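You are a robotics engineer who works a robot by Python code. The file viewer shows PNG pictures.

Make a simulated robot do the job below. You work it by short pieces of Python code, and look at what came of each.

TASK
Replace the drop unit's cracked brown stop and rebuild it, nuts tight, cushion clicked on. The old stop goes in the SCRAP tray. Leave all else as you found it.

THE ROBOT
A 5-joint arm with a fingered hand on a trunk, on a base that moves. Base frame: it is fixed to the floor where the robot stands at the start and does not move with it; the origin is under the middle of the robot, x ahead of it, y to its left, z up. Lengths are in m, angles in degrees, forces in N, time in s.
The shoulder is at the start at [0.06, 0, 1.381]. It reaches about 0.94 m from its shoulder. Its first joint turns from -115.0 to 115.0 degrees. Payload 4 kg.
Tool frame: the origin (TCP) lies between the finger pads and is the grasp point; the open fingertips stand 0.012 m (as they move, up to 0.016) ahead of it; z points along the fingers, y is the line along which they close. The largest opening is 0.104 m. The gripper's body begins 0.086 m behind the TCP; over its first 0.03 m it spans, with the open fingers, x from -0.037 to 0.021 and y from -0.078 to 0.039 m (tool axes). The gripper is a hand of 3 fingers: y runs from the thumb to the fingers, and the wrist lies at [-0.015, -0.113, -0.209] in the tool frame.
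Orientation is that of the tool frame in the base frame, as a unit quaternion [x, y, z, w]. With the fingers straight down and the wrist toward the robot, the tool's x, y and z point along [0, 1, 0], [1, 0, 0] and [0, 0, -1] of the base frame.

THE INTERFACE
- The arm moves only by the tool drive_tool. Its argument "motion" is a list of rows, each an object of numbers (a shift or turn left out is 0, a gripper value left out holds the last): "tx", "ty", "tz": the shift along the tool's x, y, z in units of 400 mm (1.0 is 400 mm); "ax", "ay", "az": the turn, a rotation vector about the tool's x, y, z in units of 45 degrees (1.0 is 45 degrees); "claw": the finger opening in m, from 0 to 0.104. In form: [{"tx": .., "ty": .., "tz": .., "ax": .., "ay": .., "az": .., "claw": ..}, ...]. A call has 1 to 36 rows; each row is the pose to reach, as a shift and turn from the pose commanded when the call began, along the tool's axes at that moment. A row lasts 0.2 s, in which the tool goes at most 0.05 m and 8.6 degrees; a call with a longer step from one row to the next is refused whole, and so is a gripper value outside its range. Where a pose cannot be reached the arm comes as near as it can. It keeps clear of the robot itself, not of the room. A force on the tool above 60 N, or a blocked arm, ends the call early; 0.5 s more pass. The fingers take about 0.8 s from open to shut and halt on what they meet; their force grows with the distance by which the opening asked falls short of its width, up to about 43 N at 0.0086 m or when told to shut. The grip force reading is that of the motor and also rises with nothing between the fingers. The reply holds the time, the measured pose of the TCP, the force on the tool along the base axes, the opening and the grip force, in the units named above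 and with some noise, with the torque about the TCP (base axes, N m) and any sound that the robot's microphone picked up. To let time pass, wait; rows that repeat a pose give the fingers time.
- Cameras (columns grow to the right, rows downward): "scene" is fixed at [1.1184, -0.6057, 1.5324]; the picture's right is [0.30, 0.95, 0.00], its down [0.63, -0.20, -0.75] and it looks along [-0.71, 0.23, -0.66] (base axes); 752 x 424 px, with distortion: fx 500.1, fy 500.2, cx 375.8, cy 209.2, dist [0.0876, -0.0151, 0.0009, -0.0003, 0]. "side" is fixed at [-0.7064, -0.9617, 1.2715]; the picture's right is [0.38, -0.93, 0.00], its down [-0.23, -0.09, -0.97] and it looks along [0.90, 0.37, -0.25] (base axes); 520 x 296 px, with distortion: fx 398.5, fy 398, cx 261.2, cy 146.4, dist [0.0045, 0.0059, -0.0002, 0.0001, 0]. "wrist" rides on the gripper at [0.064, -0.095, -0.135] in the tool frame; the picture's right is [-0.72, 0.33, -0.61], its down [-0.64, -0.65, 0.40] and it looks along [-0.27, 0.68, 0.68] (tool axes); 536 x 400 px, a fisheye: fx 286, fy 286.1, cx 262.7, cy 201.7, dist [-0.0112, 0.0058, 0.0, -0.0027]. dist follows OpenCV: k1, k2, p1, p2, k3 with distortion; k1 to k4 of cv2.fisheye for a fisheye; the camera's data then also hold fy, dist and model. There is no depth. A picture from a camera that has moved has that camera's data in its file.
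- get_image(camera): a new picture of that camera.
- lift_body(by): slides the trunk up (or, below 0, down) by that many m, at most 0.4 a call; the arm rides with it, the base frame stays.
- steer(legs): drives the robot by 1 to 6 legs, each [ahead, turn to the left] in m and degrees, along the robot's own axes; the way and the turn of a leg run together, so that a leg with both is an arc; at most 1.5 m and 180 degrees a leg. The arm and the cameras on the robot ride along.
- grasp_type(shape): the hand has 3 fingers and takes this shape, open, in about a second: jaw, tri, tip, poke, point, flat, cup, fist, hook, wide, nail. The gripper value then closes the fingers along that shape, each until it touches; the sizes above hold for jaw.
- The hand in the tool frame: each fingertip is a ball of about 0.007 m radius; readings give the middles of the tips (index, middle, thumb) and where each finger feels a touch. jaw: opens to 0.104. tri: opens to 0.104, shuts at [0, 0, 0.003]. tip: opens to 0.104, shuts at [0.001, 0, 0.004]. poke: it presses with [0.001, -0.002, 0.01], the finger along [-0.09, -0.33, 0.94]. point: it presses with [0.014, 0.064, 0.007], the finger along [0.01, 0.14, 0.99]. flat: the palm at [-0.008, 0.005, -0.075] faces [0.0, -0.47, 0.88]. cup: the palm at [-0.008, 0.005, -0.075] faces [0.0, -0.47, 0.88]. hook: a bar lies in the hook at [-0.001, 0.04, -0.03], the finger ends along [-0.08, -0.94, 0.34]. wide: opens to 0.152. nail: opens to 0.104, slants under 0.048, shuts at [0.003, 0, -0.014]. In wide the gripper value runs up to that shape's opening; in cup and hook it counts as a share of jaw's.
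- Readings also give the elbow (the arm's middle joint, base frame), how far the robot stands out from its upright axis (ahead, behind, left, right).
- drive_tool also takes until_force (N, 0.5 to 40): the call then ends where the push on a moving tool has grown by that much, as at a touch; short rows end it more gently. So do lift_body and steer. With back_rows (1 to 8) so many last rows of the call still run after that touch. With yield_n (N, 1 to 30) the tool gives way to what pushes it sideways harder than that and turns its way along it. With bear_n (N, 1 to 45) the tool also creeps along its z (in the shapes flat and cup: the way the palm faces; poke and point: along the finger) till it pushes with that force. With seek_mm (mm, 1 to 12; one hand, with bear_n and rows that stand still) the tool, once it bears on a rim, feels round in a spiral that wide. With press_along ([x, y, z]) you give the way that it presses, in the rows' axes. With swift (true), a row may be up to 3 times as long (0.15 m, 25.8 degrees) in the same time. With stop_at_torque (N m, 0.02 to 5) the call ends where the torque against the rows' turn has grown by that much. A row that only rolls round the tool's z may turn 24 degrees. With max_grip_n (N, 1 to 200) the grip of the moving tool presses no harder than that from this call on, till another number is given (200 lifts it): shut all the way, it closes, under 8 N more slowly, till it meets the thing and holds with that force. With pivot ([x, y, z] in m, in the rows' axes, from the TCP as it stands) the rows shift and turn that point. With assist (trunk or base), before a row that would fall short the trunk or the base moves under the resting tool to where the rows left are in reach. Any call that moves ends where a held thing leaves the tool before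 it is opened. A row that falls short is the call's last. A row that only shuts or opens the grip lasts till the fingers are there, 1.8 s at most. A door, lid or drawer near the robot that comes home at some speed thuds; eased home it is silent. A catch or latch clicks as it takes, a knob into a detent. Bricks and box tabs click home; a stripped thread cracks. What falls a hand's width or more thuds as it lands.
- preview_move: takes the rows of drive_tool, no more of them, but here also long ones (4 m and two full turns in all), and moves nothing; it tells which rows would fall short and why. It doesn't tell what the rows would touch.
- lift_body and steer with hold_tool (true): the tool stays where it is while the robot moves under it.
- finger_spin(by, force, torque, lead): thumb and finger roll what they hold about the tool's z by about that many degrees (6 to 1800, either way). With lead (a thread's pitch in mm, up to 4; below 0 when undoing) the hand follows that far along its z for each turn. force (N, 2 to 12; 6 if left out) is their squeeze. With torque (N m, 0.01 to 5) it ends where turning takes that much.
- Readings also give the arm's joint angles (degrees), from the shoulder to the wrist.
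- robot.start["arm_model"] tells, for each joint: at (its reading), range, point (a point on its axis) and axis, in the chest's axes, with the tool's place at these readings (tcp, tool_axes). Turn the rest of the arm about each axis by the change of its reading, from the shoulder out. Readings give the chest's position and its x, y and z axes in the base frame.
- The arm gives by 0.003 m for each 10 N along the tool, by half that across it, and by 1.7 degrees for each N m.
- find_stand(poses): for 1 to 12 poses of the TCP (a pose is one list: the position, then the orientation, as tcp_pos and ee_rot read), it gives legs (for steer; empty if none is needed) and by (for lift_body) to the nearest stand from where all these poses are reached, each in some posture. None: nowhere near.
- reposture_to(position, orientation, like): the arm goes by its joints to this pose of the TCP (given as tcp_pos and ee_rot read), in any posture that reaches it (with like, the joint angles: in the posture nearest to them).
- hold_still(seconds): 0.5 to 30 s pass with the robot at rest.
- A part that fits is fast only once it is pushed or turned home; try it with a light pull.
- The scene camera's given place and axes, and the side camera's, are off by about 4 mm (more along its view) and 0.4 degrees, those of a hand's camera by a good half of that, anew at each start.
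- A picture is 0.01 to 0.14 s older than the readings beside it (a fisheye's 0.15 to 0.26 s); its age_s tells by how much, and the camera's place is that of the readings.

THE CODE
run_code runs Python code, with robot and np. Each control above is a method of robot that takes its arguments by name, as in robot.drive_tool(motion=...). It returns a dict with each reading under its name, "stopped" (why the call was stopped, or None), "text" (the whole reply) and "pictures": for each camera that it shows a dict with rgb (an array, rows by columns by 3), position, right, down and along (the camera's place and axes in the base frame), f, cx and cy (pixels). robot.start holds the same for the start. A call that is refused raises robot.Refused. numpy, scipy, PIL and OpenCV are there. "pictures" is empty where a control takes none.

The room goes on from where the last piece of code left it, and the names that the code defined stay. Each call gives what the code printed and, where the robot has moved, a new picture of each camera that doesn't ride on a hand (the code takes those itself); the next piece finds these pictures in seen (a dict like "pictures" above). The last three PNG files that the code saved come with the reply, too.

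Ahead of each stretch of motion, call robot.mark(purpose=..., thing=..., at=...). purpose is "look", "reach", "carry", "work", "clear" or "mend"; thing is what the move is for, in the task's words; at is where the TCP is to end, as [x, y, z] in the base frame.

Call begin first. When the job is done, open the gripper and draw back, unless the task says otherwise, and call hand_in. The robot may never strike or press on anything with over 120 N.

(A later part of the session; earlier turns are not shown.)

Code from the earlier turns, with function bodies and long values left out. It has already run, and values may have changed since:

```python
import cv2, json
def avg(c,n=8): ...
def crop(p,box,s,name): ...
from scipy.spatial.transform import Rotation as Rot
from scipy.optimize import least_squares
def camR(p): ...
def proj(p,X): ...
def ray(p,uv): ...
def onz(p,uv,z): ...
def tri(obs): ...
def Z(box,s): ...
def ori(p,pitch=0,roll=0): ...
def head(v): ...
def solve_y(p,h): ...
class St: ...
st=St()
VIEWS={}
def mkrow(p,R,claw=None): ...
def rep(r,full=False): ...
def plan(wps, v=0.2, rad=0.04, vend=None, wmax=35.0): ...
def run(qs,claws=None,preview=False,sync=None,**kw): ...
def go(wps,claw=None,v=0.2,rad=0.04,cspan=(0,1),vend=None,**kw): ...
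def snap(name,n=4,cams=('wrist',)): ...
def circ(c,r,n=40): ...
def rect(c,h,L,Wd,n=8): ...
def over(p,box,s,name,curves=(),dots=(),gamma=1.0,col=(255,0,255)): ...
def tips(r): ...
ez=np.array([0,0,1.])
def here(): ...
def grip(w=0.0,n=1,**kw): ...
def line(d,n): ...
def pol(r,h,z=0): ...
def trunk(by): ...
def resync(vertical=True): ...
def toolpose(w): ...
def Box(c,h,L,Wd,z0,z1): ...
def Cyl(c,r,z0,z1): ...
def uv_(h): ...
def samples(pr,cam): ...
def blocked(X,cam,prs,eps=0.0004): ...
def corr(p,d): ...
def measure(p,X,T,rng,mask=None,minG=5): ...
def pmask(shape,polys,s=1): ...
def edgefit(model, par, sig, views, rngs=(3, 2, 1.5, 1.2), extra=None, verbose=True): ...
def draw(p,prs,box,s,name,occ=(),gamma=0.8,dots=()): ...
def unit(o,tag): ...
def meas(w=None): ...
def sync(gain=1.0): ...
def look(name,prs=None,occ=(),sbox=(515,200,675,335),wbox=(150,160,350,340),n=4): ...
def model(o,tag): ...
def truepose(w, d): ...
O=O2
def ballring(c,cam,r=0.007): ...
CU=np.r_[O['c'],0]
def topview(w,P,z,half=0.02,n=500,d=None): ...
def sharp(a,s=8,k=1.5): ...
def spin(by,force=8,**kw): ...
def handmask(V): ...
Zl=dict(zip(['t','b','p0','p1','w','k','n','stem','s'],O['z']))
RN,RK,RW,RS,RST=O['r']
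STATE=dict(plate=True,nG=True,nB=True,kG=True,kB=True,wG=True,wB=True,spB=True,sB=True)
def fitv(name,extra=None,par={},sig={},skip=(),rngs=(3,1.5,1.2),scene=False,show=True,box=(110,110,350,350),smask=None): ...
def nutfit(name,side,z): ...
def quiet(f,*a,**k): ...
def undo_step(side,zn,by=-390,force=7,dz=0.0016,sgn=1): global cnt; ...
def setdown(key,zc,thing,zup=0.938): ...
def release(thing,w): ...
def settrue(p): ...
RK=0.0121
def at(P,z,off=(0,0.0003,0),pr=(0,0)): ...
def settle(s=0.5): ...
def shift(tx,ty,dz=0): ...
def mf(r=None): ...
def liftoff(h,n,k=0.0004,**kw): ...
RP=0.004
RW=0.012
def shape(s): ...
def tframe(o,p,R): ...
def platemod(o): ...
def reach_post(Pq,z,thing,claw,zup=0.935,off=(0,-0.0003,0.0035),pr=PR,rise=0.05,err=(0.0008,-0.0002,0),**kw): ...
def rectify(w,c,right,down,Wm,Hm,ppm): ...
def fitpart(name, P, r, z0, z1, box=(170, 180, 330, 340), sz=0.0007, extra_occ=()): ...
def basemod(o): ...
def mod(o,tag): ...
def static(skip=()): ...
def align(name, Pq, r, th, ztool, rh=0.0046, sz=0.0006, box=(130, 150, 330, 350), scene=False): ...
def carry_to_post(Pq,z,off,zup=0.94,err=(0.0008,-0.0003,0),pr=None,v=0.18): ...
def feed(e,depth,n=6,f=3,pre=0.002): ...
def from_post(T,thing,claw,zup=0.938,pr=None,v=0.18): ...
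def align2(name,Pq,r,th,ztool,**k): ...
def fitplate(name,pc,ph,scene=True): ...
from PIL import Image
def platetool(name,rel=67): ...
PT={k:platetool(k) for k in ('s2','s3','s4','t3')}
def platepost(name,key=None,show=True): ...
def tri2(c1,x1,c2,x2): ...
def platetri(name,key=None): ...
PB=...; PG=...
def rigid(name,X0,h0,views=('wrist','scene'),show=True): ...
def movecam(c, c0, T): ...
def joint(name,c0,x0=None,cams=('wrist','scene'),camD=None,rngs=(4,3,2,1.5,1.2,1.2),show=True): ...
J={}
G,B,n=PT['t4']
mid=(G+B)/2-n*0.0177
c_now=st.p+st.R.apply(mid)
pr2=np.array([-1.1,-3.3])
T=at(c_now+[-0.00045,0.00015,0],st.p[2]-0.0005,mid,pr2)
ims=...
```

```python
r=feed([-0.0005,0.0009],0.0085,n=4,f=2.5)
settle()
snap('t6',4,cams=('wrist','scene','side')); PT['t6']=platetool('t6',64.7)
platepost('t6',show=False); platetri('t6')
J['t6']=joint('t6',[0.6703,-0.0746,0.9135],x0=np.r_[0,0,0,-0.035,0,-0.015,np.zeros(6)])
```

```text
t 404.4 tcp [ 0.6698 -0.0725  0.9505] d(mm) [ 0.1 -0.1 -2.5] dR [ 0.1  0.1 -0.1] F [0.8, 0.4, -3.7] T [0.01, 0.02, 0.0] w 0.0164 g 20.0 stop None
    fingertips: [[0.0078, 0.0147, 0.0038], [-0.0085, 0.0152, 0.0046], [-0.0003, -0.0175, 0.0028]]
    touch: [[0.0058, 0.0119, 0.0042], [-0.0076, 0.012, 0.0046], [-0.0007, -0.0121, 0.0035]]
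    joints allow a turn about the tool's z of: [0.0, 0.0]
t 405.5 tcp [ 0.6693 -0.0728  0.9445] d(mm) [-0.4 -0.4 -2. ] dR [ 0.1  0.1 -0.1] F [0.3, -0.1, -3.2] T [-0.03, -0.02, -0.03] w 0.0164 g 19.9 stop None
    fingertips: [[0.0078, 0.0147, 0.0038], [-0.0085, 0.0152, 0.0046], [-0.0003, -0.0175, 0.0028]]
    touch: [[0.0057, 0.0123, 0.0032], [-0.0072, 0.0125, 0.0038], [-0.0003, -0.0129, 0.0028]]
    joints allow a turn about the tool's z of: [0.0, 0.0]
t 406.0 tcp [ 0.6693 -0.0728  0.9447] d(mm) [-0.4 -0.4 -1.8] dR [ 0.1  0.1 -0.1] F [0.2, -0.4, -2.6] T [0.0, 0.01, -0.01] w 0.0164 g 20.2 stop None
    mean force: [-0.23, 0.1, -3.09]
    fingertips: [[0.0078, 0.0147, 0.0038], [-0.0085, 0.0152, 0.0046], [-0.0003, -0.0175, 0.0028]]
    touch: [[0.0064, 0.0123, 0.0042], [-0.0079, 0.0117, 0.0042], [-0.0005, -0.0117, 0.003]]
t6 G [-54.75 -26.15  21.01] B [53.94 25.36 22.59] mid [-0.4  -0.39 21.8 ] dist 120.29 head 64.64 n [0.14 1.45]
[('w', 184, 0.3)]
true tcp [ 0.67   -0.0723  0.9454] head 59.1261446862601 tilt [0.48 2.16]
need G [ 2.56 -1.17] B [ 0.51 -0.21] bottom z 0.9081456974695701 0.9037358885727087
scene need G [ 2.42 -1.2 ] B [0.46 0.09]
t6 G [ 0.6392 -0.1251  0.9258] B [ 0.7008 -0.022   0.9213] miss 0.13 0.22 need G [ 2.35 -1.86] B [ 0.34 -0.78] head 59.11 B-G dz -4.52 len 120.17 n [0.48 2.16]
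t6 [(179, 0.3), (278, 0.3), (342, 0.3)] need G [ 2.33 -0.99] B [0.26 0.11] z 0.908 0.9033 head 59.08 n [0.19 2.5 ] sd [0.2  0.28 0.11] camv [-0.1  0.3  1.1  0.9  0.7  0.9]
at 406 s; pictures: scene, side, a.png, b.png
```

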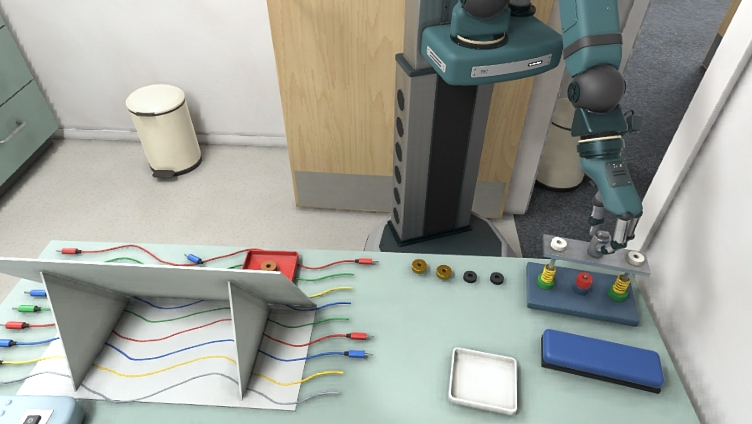

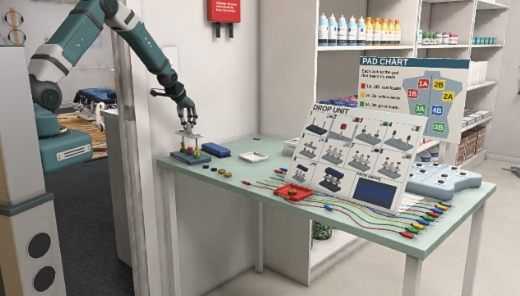

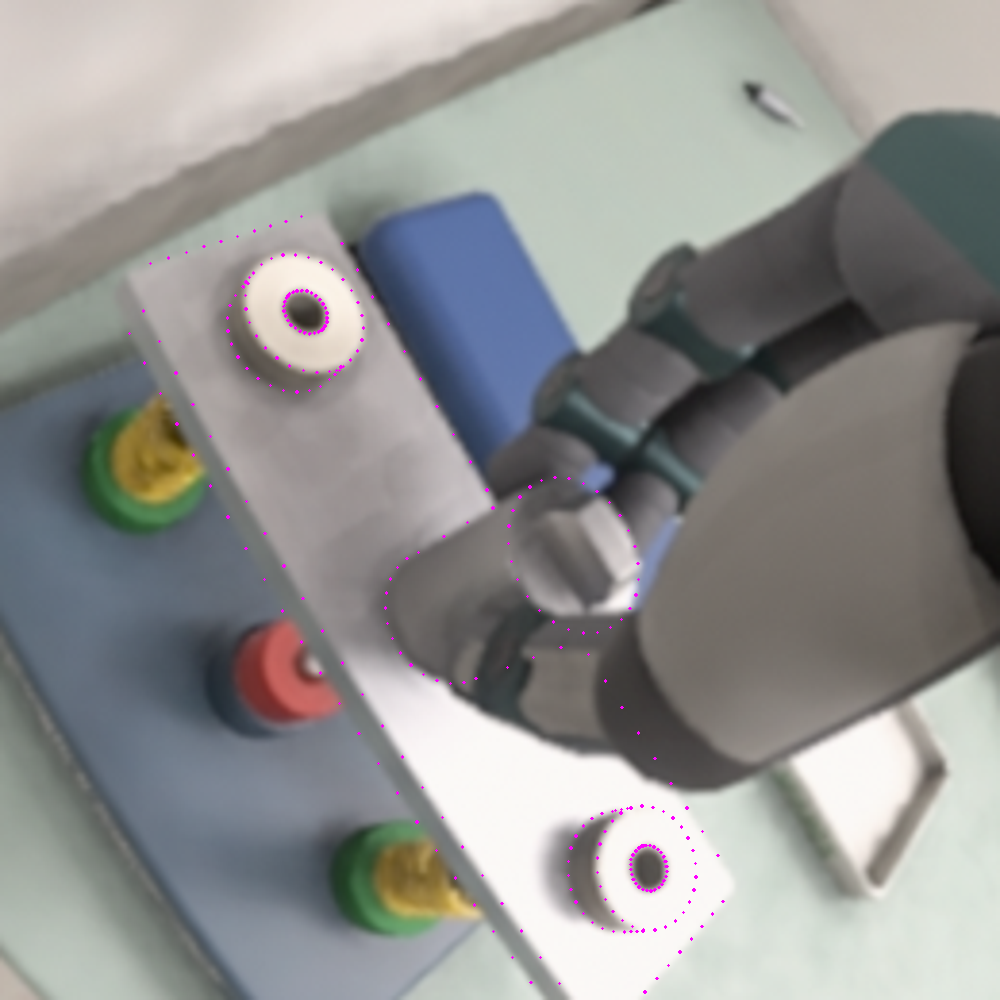

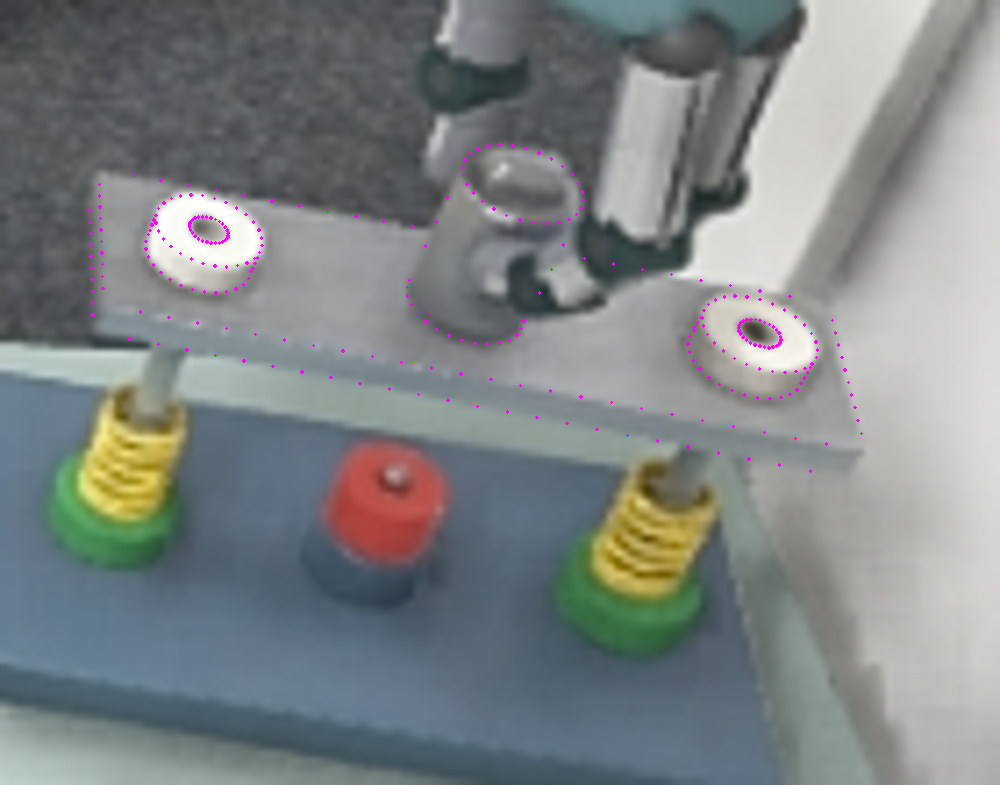

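```python
q=here()+np.r_[0.0016,-0.0008,-0.0003,0,0]; run([q])
r=run(line([0,0,-0.007],4),until_force=2.5)
settle()
snap('t7',4,cams=('wrist','scene','side')); PT['t7']=platetool('t7',65.2)
platepost('t7',show=False); platetri('t7')
J['t7']=joint('t7',[0.6703,-0.0746,0.9065],x0=np.r_[0,0,0,-0.03,0,-0.01,np.zeros(6)])
```

```text
t 406.7 tcp [ 0.6703 -0.0748  0.9443] d(mm) [-1.  -1.6 -1.9] dR [-0.1 -0.1 -0. ] F [0.6, 0.3, -3.7] T [0.01, 0.02, -0.05] w 0.0164 g 20.1 stop None
    fingertips: [[0.0078, 0.0147, 0.0038], [-0.0085, 0.0152, 0.0046], [-0.0003, -0.0175, 0.0028]]
    touch: [[0.0056, 0.012, 0.0034], [-0.0064, 0.0118, 0.0047], [0.0, -0.0128, 0.0033]]
    joints allow a turn about the tool's z of: [0.0, 0.0]
t 407.8 tcp [ 0.6713 -0.0726  0.9368] d(mm) [ 0.   0.6 -2.4] dR [-0.1 -0.1 -0. ] F [-0.1, 0.1, -3.5] T [0.02, -0.04, -0.01] w 0.0164 g 20.0 stop None
    fingertips: [[0.0078, 0.0147, 0.0038], [-0.0085, 0.0152, 0.0046], [-0.0003, -0.0175, 0.0028]]
    touch: [[0.0065, 0.0112, 0.0038], [-0.0066, 0.0119, 0.0038], [0.0005, -0.0122, 0.0029]]
    joints allow a turn about the tool's z of: [0.0, 0.0]
t 408.3 tcp [ 0.6711 -0.0726  0.9369] d(mm) [-0.2  0.6 -2.3] dR [-0.1 -0.1 -0. ] F [0.7, -1.3, -3.0] T [-0.02, 0.02, -0.02] w 0.0164 g 20.1 stop None
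    mean force: [-0.04, 0.07, -3.48]
    fingertips: [[0.0078, 0.0147, 0.0038], [-0.0085, 0.0152, 0.0046], [-0.0003, -0.0175, 0.0028]]
    touch: [[0.0055, 0.0115, 0.0037], [-0.0068, 0.0121, 0.0035], [0.0, -0.011, 0.0036]]
t7 G [-55.25 -25.72  21.16] B [54.25 24.55 22.5 ] mid [-0.5  -0.58 21.83] dist 120.49 head 65.34 n [0.12 1.26]
[('w', 173, 0.27)]
true tcp [ 0.6717 -0.0733  0.9371] head 59.66624534361344 tilt [0.31 2.26]
need G [0.6  0.33] B [-0.57  0.53] bottom z 0.8998260702797372 0.8953920494838346
scene need G [ 0.83 -0.26] B [-0.16  0.26]
t7 G [ 0.641  -0.1263  0.9178] B [ 0.7016 -0.0226  0.9134] miss 0.15 0.04 need G [ 0.57 -0.69] B [-0.44 -0.2 ] head 59.67 B-G dz -4.46 len 120.17 n [0.31 2.26]
t7 [(163, 0.21), (272, 0.31), (333, 0.2)] need G [0.38 0.24] B [-0.73  0.78] z 0.9002 0.8954 head 59.61 n [0.03 2.65] sd [0.21 0.31 0.11] camv [ 0.3 -0.7  0.3  2.9  0.9  0.5]
at 408 s; pictures: scene, side, a.png, b.png
```

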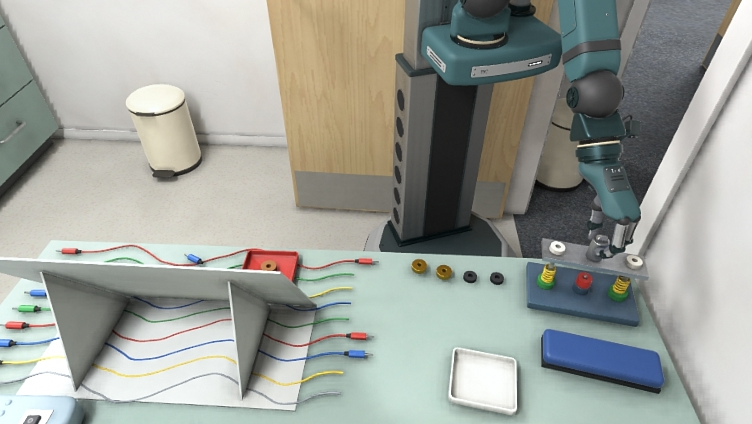

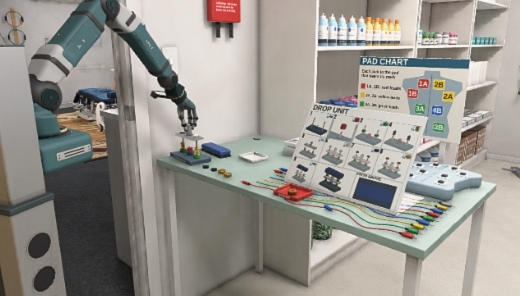

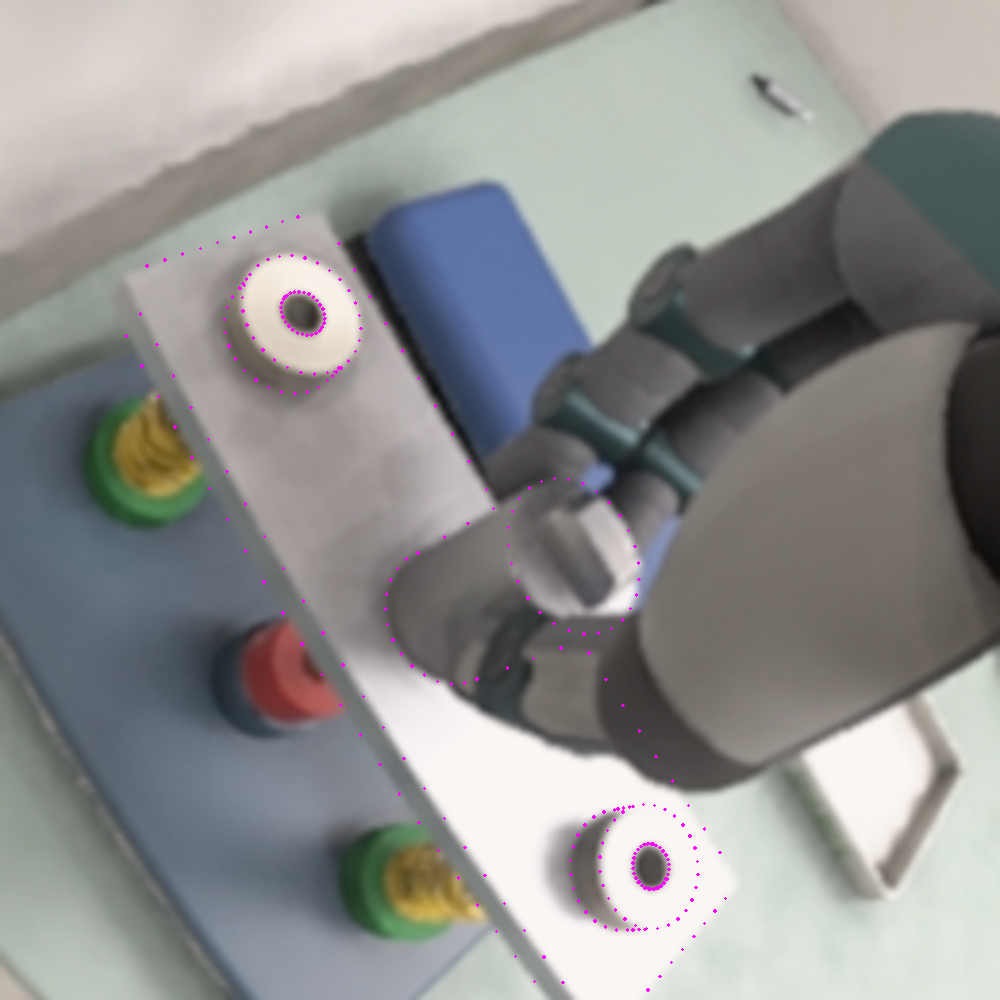

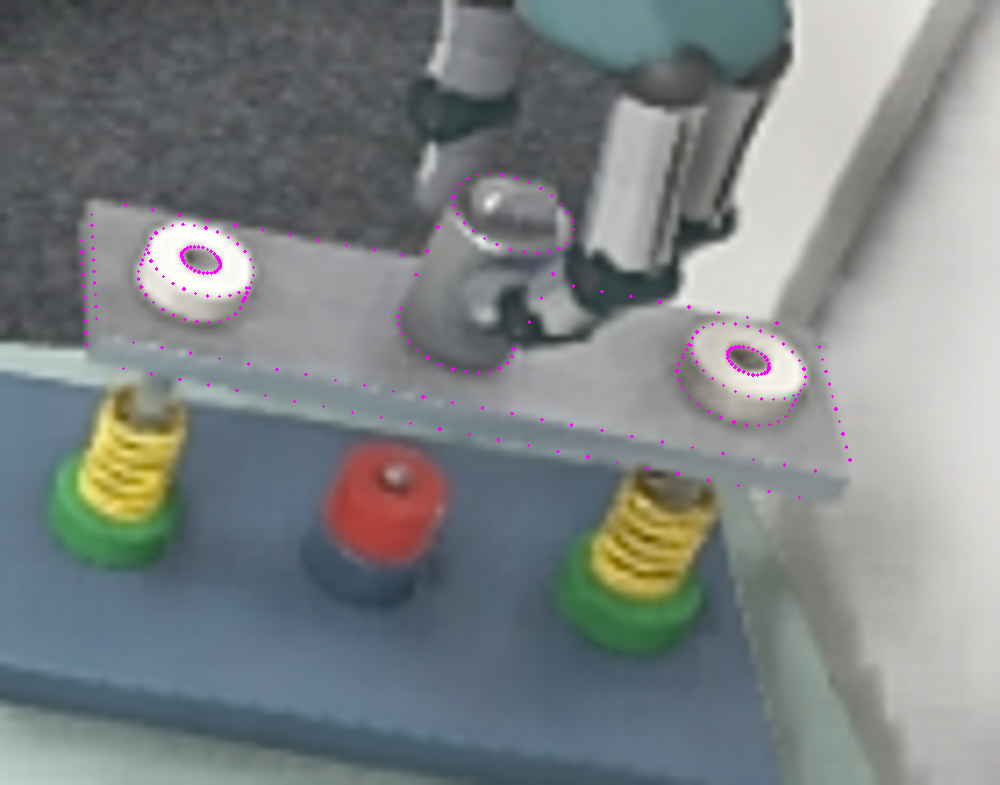

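```python
r=run(line([0,0,-0.026],4),until_force=4)
if not r['stopped']:
    r=run(line([0,0,-0.009],5),until_force=4.5)
settle()
look('t8',wbox=(110,110,370,370)); platetool('t8',65.2)
J['t8']=joint('t8',[0.6703,-0.0746,0.8755],x0=np.r_[0,0,0,-0.01,0,-0.005,np.zeros(6)],show=False)
```

```text
t 409.8 tcp [ 0.6717 -0.0732  0.9102] d(mm) [ 0.4 -0.  -3. ] dR [-0.1 -0.1 -0. ] F [-0.1, 0.0, -3.0] T [-0.03, -0.03, -0.01] w 0.0164 g 20.0 stop None
    fingertips: [[0.0078, 0.0147, 0.0038], [-0.0085, 0.0152, 0.0046], [-0.0003, -0.0175, 0.0028]]
    touch: [[0.0064, 0.0113, 0.0044], [-0.0068, 0.0119, 0.0033], [0.0008, -0.012, 0.0032]]
    joints allow a turn about the tool's z of: [0.0, 0.0]
t 411.5 tcp [ 0.6721 -0.0726  0.9058] d(mm) [0.8 0.6 1.6] dR [ 0.1 -0.1 -0.1] F [-1.2, -0.2, -1.2] T [0.04, -0.03, -0.04] w 0.0164 g 20.1 stop stopped in row 5: the force on the tool changed by as much as was asked; the commanded pose now lies on the row's line, as far along as the tool got
    fingertips: [[0.0078, 0.0147, 0.0038], [-0.0085, 0.0152, 0.0046], [-0.0009, -0.0168, 0.0026]]
    touch: [[0.0059, 0.0122, 0.0042], [-0.0072, 0.0122, 0.004], [-0.0011, -0.012, 0.0033]]
    joints allow a turn about the tool's z of: [0.0, 0.0]
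    stopped in row 5: the force on the tool changed by as much as was asked; the commanded pose now lies on the row's line, as far along as the tool got
t 412.0 tcp [ 0.6722 -0.0726  0.9058] d(mm) [0.9 0.6 0. ] dR [ 0.1 -0.1 -0.1] F [0.1, -0.5, -1.9] T [-0.01, -0.01, -0.03] w 0.0164 g 20.2 stop None
    mean force: [0.16, -0.79, -1.63]
    fingertips: [[0.0078, 0.0147, 0.0038], [-0.0085, 0.0152, 0.0046], [-0.0009, -0.0168, 0.0026]]
    touch: [[0.0065, 0.0119, 0.0037], [-0.0066, 0.0117, 0.0039], [-0.0007, -0.0116, 0.0034]]
cam-derived tcp [ 0.6722 -0.073   0.9053]
t8 G [-54.54 -26.42  23.31] B [53.54 23.79 20.65] mid [-0.5  -1.32 21.98] dist 119.20 head 65.08 n [-1.96  1.19]
t8 [(90, 0.28), (193, 0.17), (306, 0.32)] need G [-0.98  0.11] B [-0.04 -0.63] z 0.866 0.8668 head 60.76 n [ 0.18 -0.53] sd [0.23 0.33 0.12] camv [ 0.1 -0.6 -0.1  1.   0.3 -1.5]
at 412 s; pictures: scene, side, b.png, a.png
```

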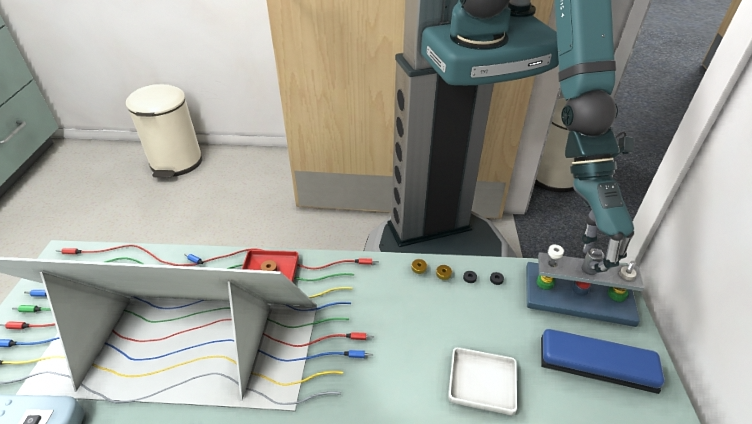

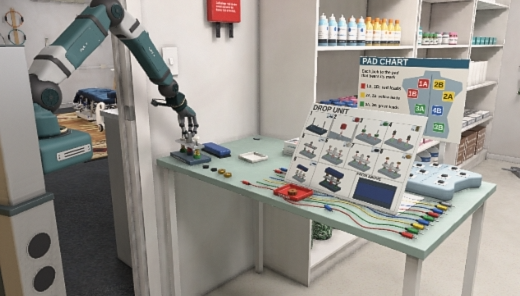

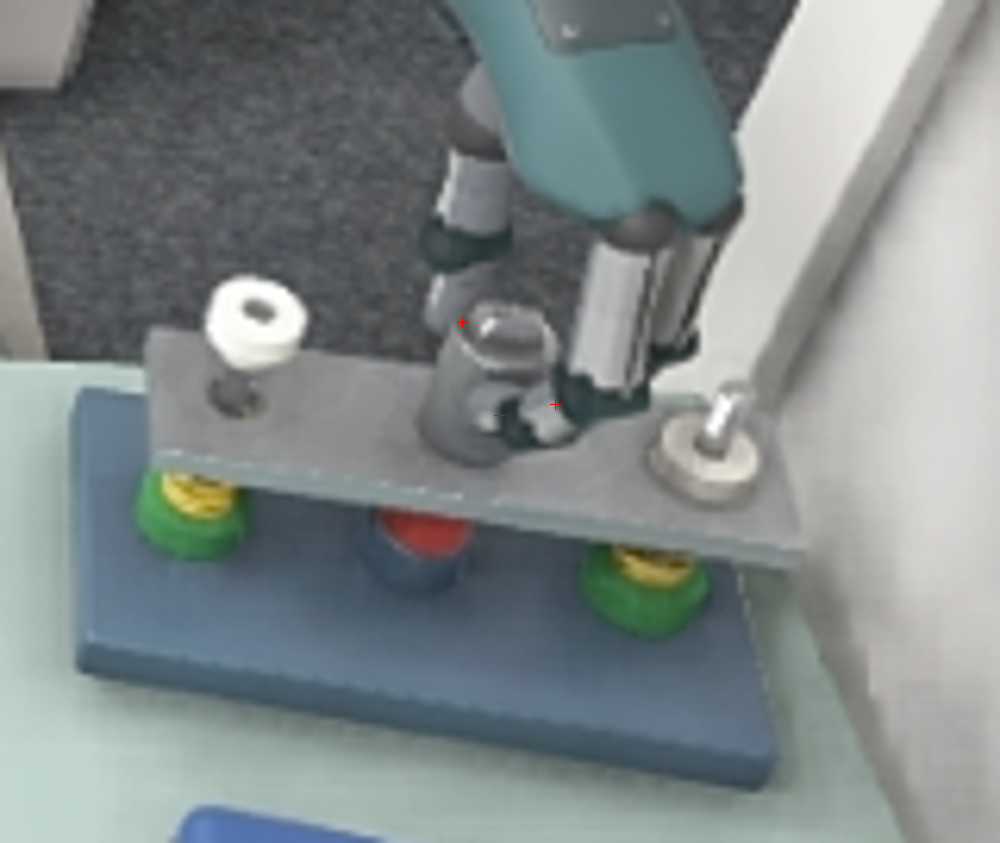

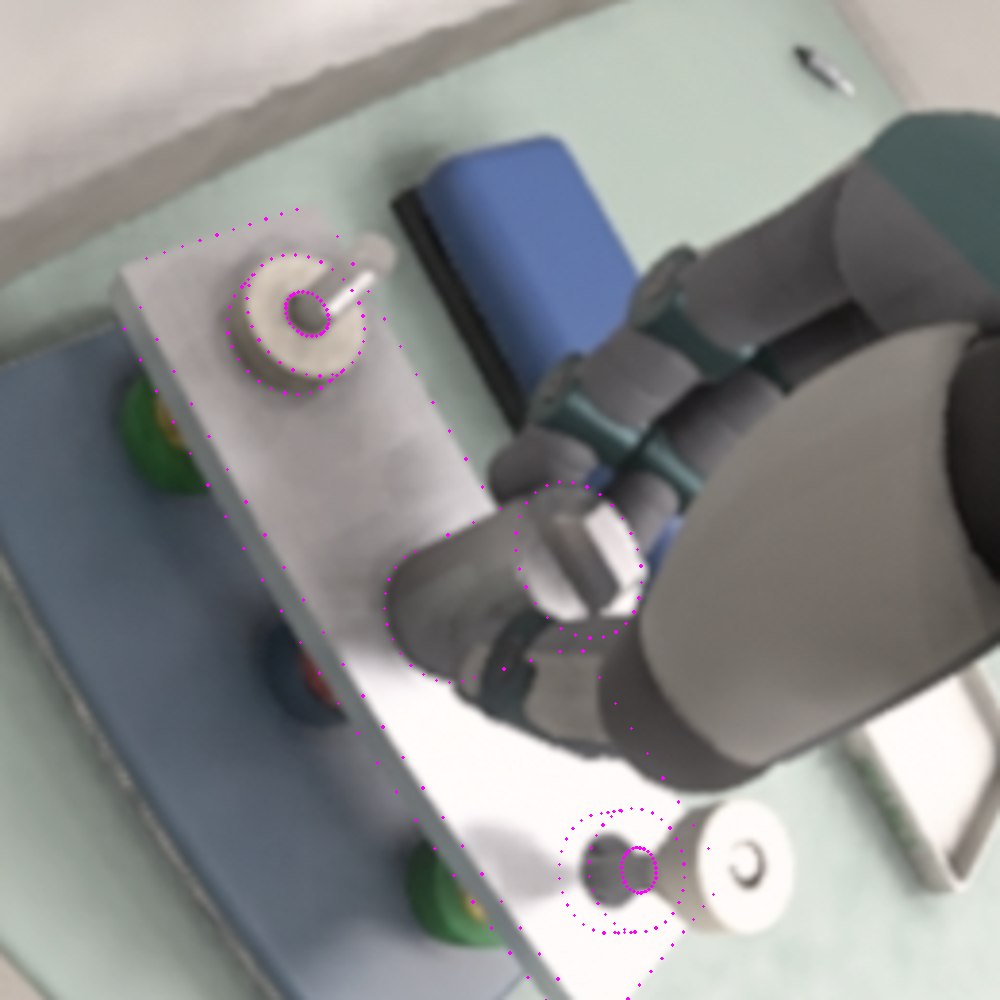

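```python
V=VIEWS['t8']; print(RW,RK,RN,RP,Zl)
def ex(o):
    z=o['zw']; return [Cyl(o['cw'],RW,z-0.0087,z),Cyl(o['cw'],0.0044,z,z+0.0002),Cyl(o['ch'],o['rh'],Zl['p1'],Zl['p1']+0.0002),Box(o['pc'],o['ph'],*O['plate'],Zl['p0'],Zl['p1']),Cyl(o['pc'],RST,Zl['p1'],Zl['stem']),Cyl(o['cb'],RW,Zl['p1'],o['zb'])]
STATE['wB']=False
_st=static
def static2(skip=()):
    prs,occ=_st(skip); return [p for p in prs if not(p[0]=='c' and abs(p[2]-RP)<1e-6)],occ+[Cyl(PG,RP,0.87,0.9),Cyl(PB,RP,0.87,0.9075)]
static=static2
o=fitv('t8',ex,dict(zw=0.909,cw=PG[:2],ch=PG[:2],rh=0.007,pc=CU[:2]+[-0.0005,0],ph=60.5,cb=PB[:2],zb=0.8838),dict(zw=.002,cw=.002,ch=.002,rh=.001,pc=.002,ph=1.,cb=.001,zb=.001),scene=True,box=(200,290,350,380))
static=_st
print('bushing-post',(o['cw']-PG[:2])*1000,'hole-post',(o['ch']-PG[:2])*1000)
draw(corr(V['scene'],O['camS']),ex(o),(535,235,585,280),20,'b.png')
Image.fromarray(cv2.resize(np.clip(V['wrist']['rgb'],0,255).astype(np.uint8)[305:365,245:330],None,fx=12,fy=12,interpolation=cv2.INTER_CUBIC)).save('c.png')
```

```text
0.012 0.0121 0.01446182562184684 0.004 {'t': 0.8028, 'b': 0.8219, 'p0': np.float64(0.8659336256392348), 'p1': np.float64(0.874776976366468), 'w': 0.8838, 'k': 0.8926, 'n': np.float64(0.9057136615285944), 'stem': np.float64(0.9139485866164064), 's': 0.8339}
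[('w', 326, 0.17), ('s', 510, 0.2)]
zw 0.9094638580995361 +- [0.0002]
cw [ 0.6408 -0.1269] +- [0.0001 0.0002]
ch [ 0.6419 -0.1259] +- [0.0002 0.0002]
rh 0.007501640089740096 +- [0.0001]
pc [ 0.6714 -0.0737] +- [0.0001 0.0002]
ph 60.5912054014941 +- [0.1302]
cb [ 0.7011 -0.0225] +- [0.0002 0.0002]
zb 0.8840052619729004 +- [0.0003]
true tcp [ 0.6724 -0.0729  0.9054] true-cmd [ 1.2  0.3 -0.4] tilt [-0.   -0.12 -0.18]
bushing-post [-0.7126  0.0002] hole-post [0.3427 1.0812]
at 412 s; pictures: a.png, b.png, c.png
```

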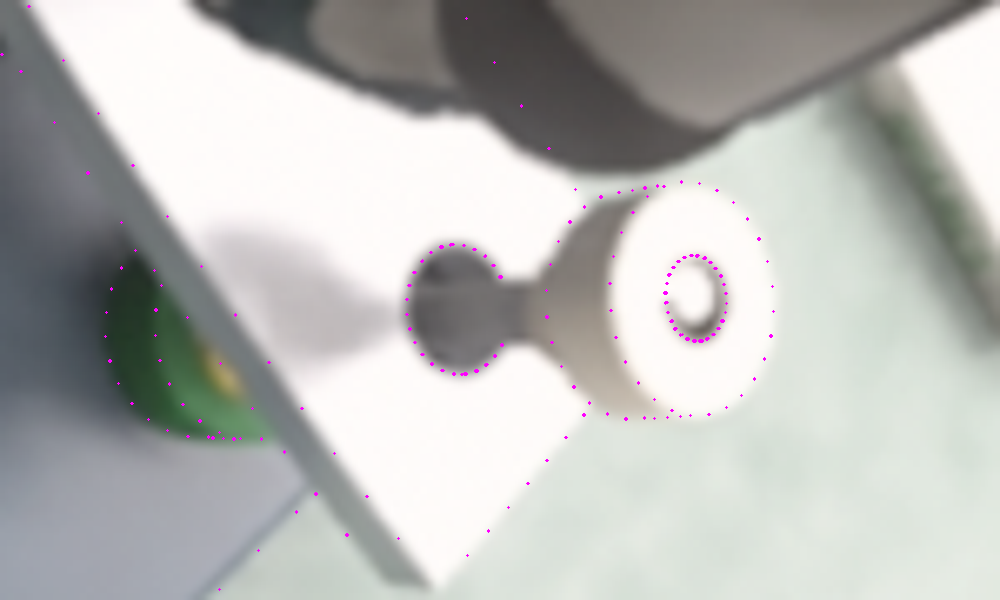

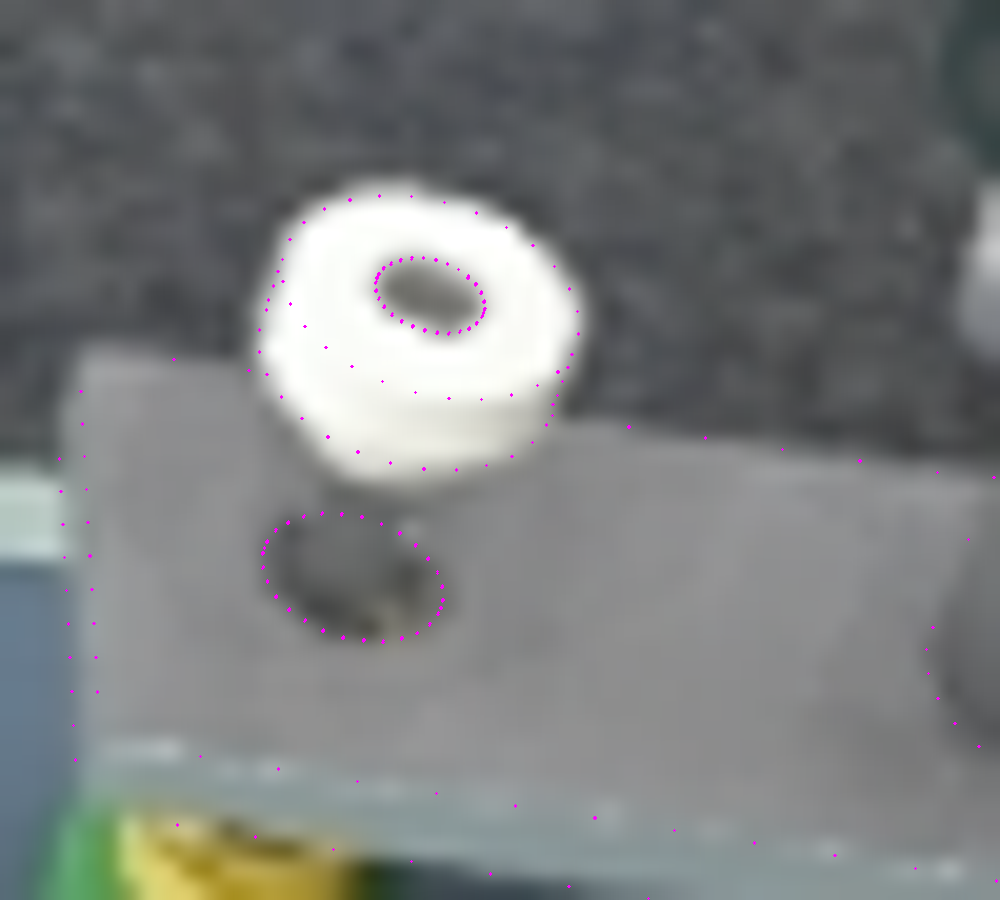

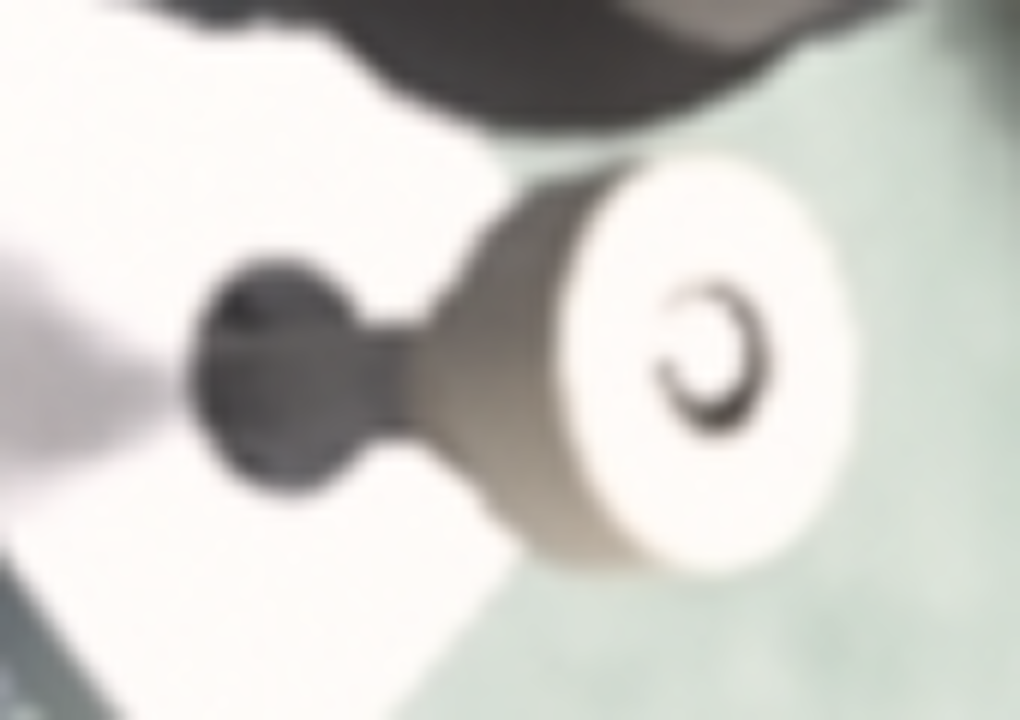

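```python
robot.mark(purpose='carry',thing='plate',at=[0.6712,-0.0741,0.9055])
run([here()+np.r_[-0.0003,-0.0011,-0.0004,0,0]])
release('plate',0.044); STATE['plate']=True; STATE['wB']=True
T=at(PG,0.9245,(0,-0.0005,0),(0,0))-np.array([0.0003,-0.0008,0])
robot.mark(purpose='mend',thing='white bushing',at=[T[0],T[1],0.9095])
p=st.p.copy()
go([(np.r_[p[:2],0.943],st.pr),(np.r_[T[:2],0.943],(0,0)),(T,(0,0))],rad=[0.012,0.015],v=0.14)
settle()
snap('t9',4,cams=('wrist','scene','side'))
def ex(o):
    z=o['zw']; return [Cyl(o['cw'],RW,z-0.0087,z),Cyl(o['cw'],0.0044,z,z+0.0002),Cyl(o['ch'],0.0075,Zl['p1'],Zl['p1']+0.0002),Box(o['pc'],o['ph'],*O['plate'],Zl['p0'],Zl['p1']),Cyl(o['pc'],RST,Zl['p1'],Zl['stem'])]
static=static2
o=fitv('t9',ex,dict(zw=0.909,cw=PG[:2],ch=PG[:2],pc=CU[:2]+[-0.0005,0],ph=60.5),dict(zw=.002,cw=.002,ch=.002,pc=.002,ph=1.),scene=True,skip=('plate',),box=(110,110,350,350))
static=_st
print('bushing-post',(o['cw']-PG[:2])*1000,'hole-post',(o['ch']-PG[:2])*1000)
draw(corr(VIEWS['t9']['scene'],O['camS']),ex(o),(515,200,675,335),1000/160,'b.png')
```

```text
t 412.3 tcp [ 0.6722 -0.0728  0.9057] d(mm) [1.2 1.5 0.3] dR [-0.  -0.2  0. ] F [0.4, 0.6, -0.8] T [0.02, 0.01, -0.01] w 0.0164 g 19.9 stop None
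    fingertips: [[0.0078, 0.0147, 0.0038], [-0.0085, 0.0152, 0.0046], [-0.0009, -0.0168, 0.0026]]
    touch: [[0.0063, 0.0121, 0.0041], [-0.0074, 0.0119, 0.0037], [-0.0008, -0.0128, 0.0037]]
    joints allow a turn about the tool's z of: [0.0, 0.0]
t 413.5 tcp [ 0.6712 -0.0743  0.905 ] d(mm) [ 0.2 -0.  -0.4] dR [-0.  -0.  -0.1] F [-0.3, 0.6, 0.5] T [0.01, 0.0, 0.01] w 0.0444 g 0.1 stop None
    mean force: [-0.16, 0.13, 0.49]
    fingertips: [[0.0098, 0.0293, 0.0035], [-0.0087, 0.0294, 0.0037], [0.0003, -0.03, 0.0025]]
    joints allow a turn about the tool's z of: [0.0, 0.0]
t 415.2 tcp [ 0.6424 -0.1267  0.9244] d(mm) [ 0.7 -0.4 -0.1] dR [-0.1 -0.2  0.1] F [-0.1, 0.2, -0.3] T [0.01, -0.02, -0.02] w 0.044 g 0.0 stop None
    fingertips: [[0.0098, 0.0293, 0.0035], [-0.0087, 0.0294, 0.0037], [0.0003, -0.03, 0.0025]]
    joints allow a turn about the tool's z of: [0.0, 0.0]
t 415.7 tcp [ 0.6424 -0.1272  0.9239] d(mm) [ 0.7 -0.9 -0.6] dR [-0.  -0.2 -0.1] F [0.0, -0.1, 0.8] T [0.01, 0.0, 0.0] w 0.044 g 0.1 stop None
    mean force: [0.08, -0.14, 0.57]
    fingertips: [[0.0098, 0.0293, 0.0035], [-0.0087, 0.0294, 0.0037], [0.0003, -0.03, 0.0025]]
[('w', 387, 0.17), ('s', 514, 0.2)]
zw 0.9096972416702556 +- [0.0002]
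cw [ 0.6409 -0.1271] +- [0.0001 0.0001]
ch [ 0.642  -0.1263] +- [0.0001 0.0002]
pc [ 0.6715 -0.074 ] +- [0.0001 0.0001]
ph 60.70369835790047 +- [0.1255]
true tcp [ 0.6427 -0.127   0.9233] true-cmd [ 1.  -0.7 -1.2] tilt [-0.14 -0.22 -0.01]
post G in tool (mm) [-0.26 -1.17]
bushing-post [-0.6074 -0.171 ] hole-post [0.4658 0.6352]
at 416 s; pictures: scene, side, a.png, b.png
```

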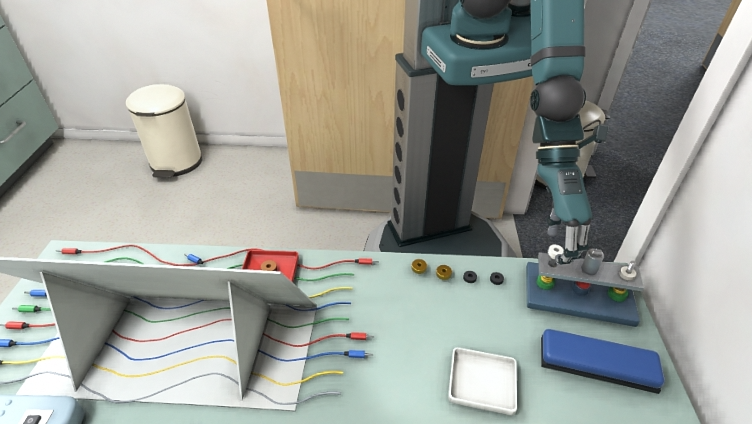

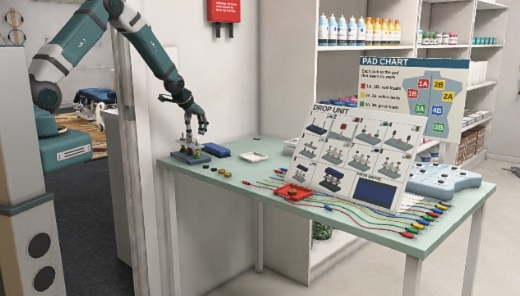

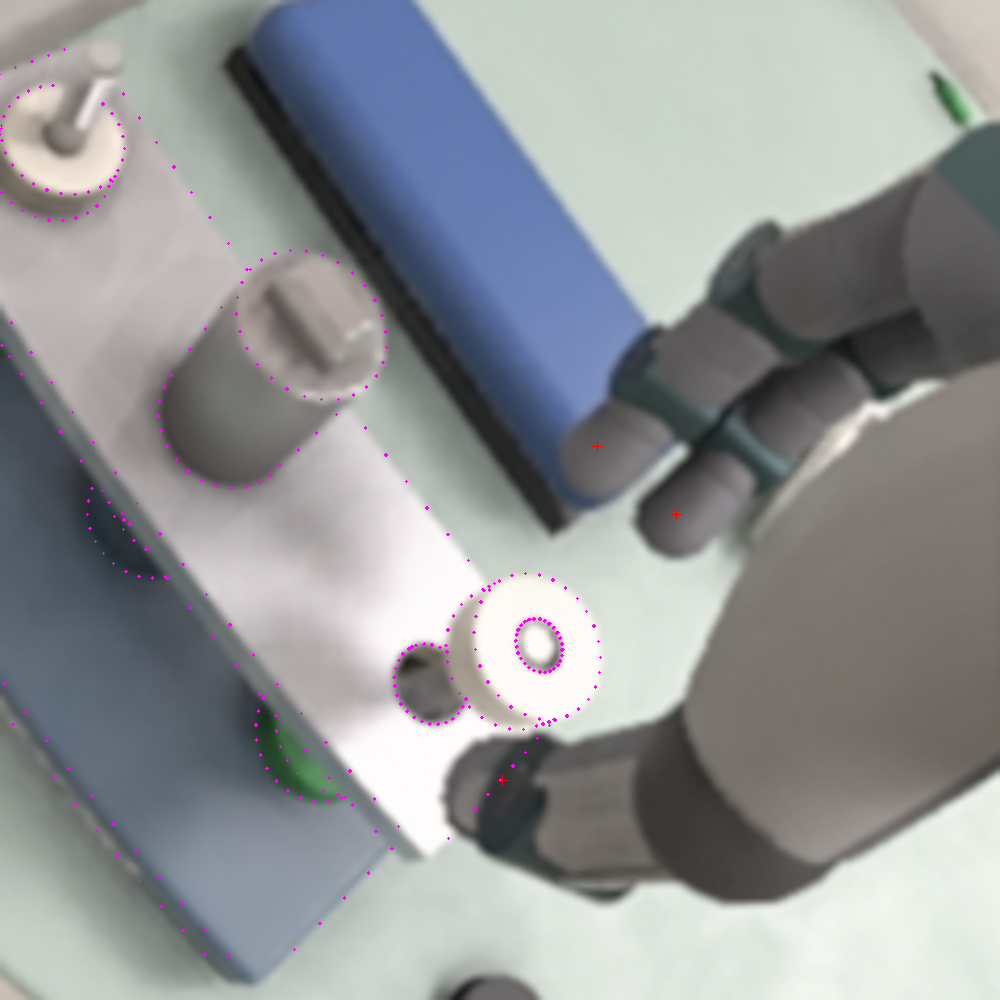

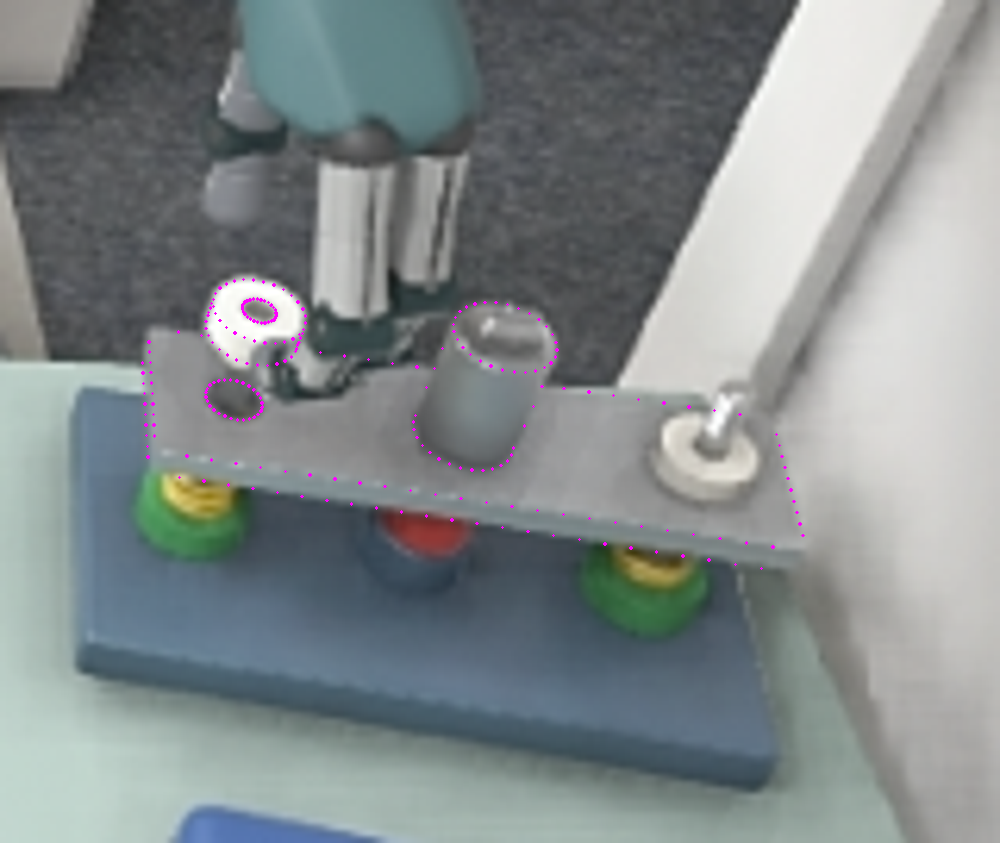

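```python
q=shift(-0.0002,-0.0002,-0.0137)
go([q[:3]],v=0.08,claw=0.034)
grip(0,max_grip_n=6)
settle(); print(mf())
snap('u0',4,cams=('wrist','scene','side'))
def exw(o):
    z=o['zw']; return [Cyl(o['cw'],RW,z-0.0087,z),Cyl(o['cw'],0.0044,z,z+0.0002)]
static=static2
o=fitv('u0',exw,dict(zw=0.909,cw=PG[:2]),dict(zw=.002,cw=.002),box=(150,170,330,350))
static=_st
print('bushing-post',(o['cw']-PG[:2])*1000)
draw(corr(VIEWS['u0']['scene'],O['camS']),exw(o),(515,200,675,335),1000/160,'b.png')
```

```text
t 416.5 tcp [ 0.642  -0.1252  0.9109] d(mm) [0.5 1.2 0.1] dR [-0.1 -0.2 -0.1] F [-1.0, 0.2, -0.4] T [0.0, 0.03, 0.0] w 0.032 g 0.0 stop None
    fingertips: [[0.0077, 0.0224, 0.0042], [-0.0088, 0.0213, 0.0035], [0.0016, -0.0177, 0.0021]]
    joints allow a turn about the tool's z of: [0.0, 0.0]
t 418.1 tcp [ 0.6422 -0.1265  0.9106] d(mm) [ 0.7 -0.1 -0.2] dR [-0.1 -0.1 -0.1] F [-1.8, -0.4, 0.2] T [0.0, 0.01, -0.01] w 0.0 g 4.6 stop None
    mean force: [-0.41, 0.02, 0.18]
    fingertips: [[0.0089, 0.0028, 0.0034], [-0.0089, 0.0071, 0.0043], [0.0003, -0.008, 0.0041]]
    touch: [[0.0027, 0.0019, 0.0044], [-0.0033, 0.0039, 0.0037], [-0.0006, -0.0017, 0.0044]]
    joints allow a turn about the tool's z of: [0.0, 0.0]
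t 418.6 tcp [ 0.6411 -0.1257  0.9112] d(mm) [-0.4  0.7  0.4] dR [-0.1 -0.1 -0.1] F [-3.6, 1.9, 0.3] T [0.01, 0.01, 0.0] w 0.0 g 6.5 stop None
    mean force: [-2.57, 0.79, -0.26]
    fingertips: [[0.0083, 0.0019, 0.0031], [-0.0089, 0.0072, 0.0027], [0.0005, -0.0076, 0.0029]]
    touch: [[0.0036, 0.0025, 0.0041], [-0.0043, 0.0044, 0.0037], [0.0003, -0.0018, 0.0041]]
[-2.57  0.79 -0.26]
[('w', 239, 0.36)]
zw 0.9089289859882527 +- [0.0017]
cw [ 0.6414 -0.1269] +- [0.0017 0.0014]
true tcp [ 0.6411 -0.127   0.9104] true-cmd [-0.3 -0.6 -0.4] tilt [ 0.   -0.03 -0.08]
post G in tool (mm) [0.19 0.35]
bushing-post [-0.0776  0.0632]
at 419 s; pictures: scene, side, a.png, b.png
```

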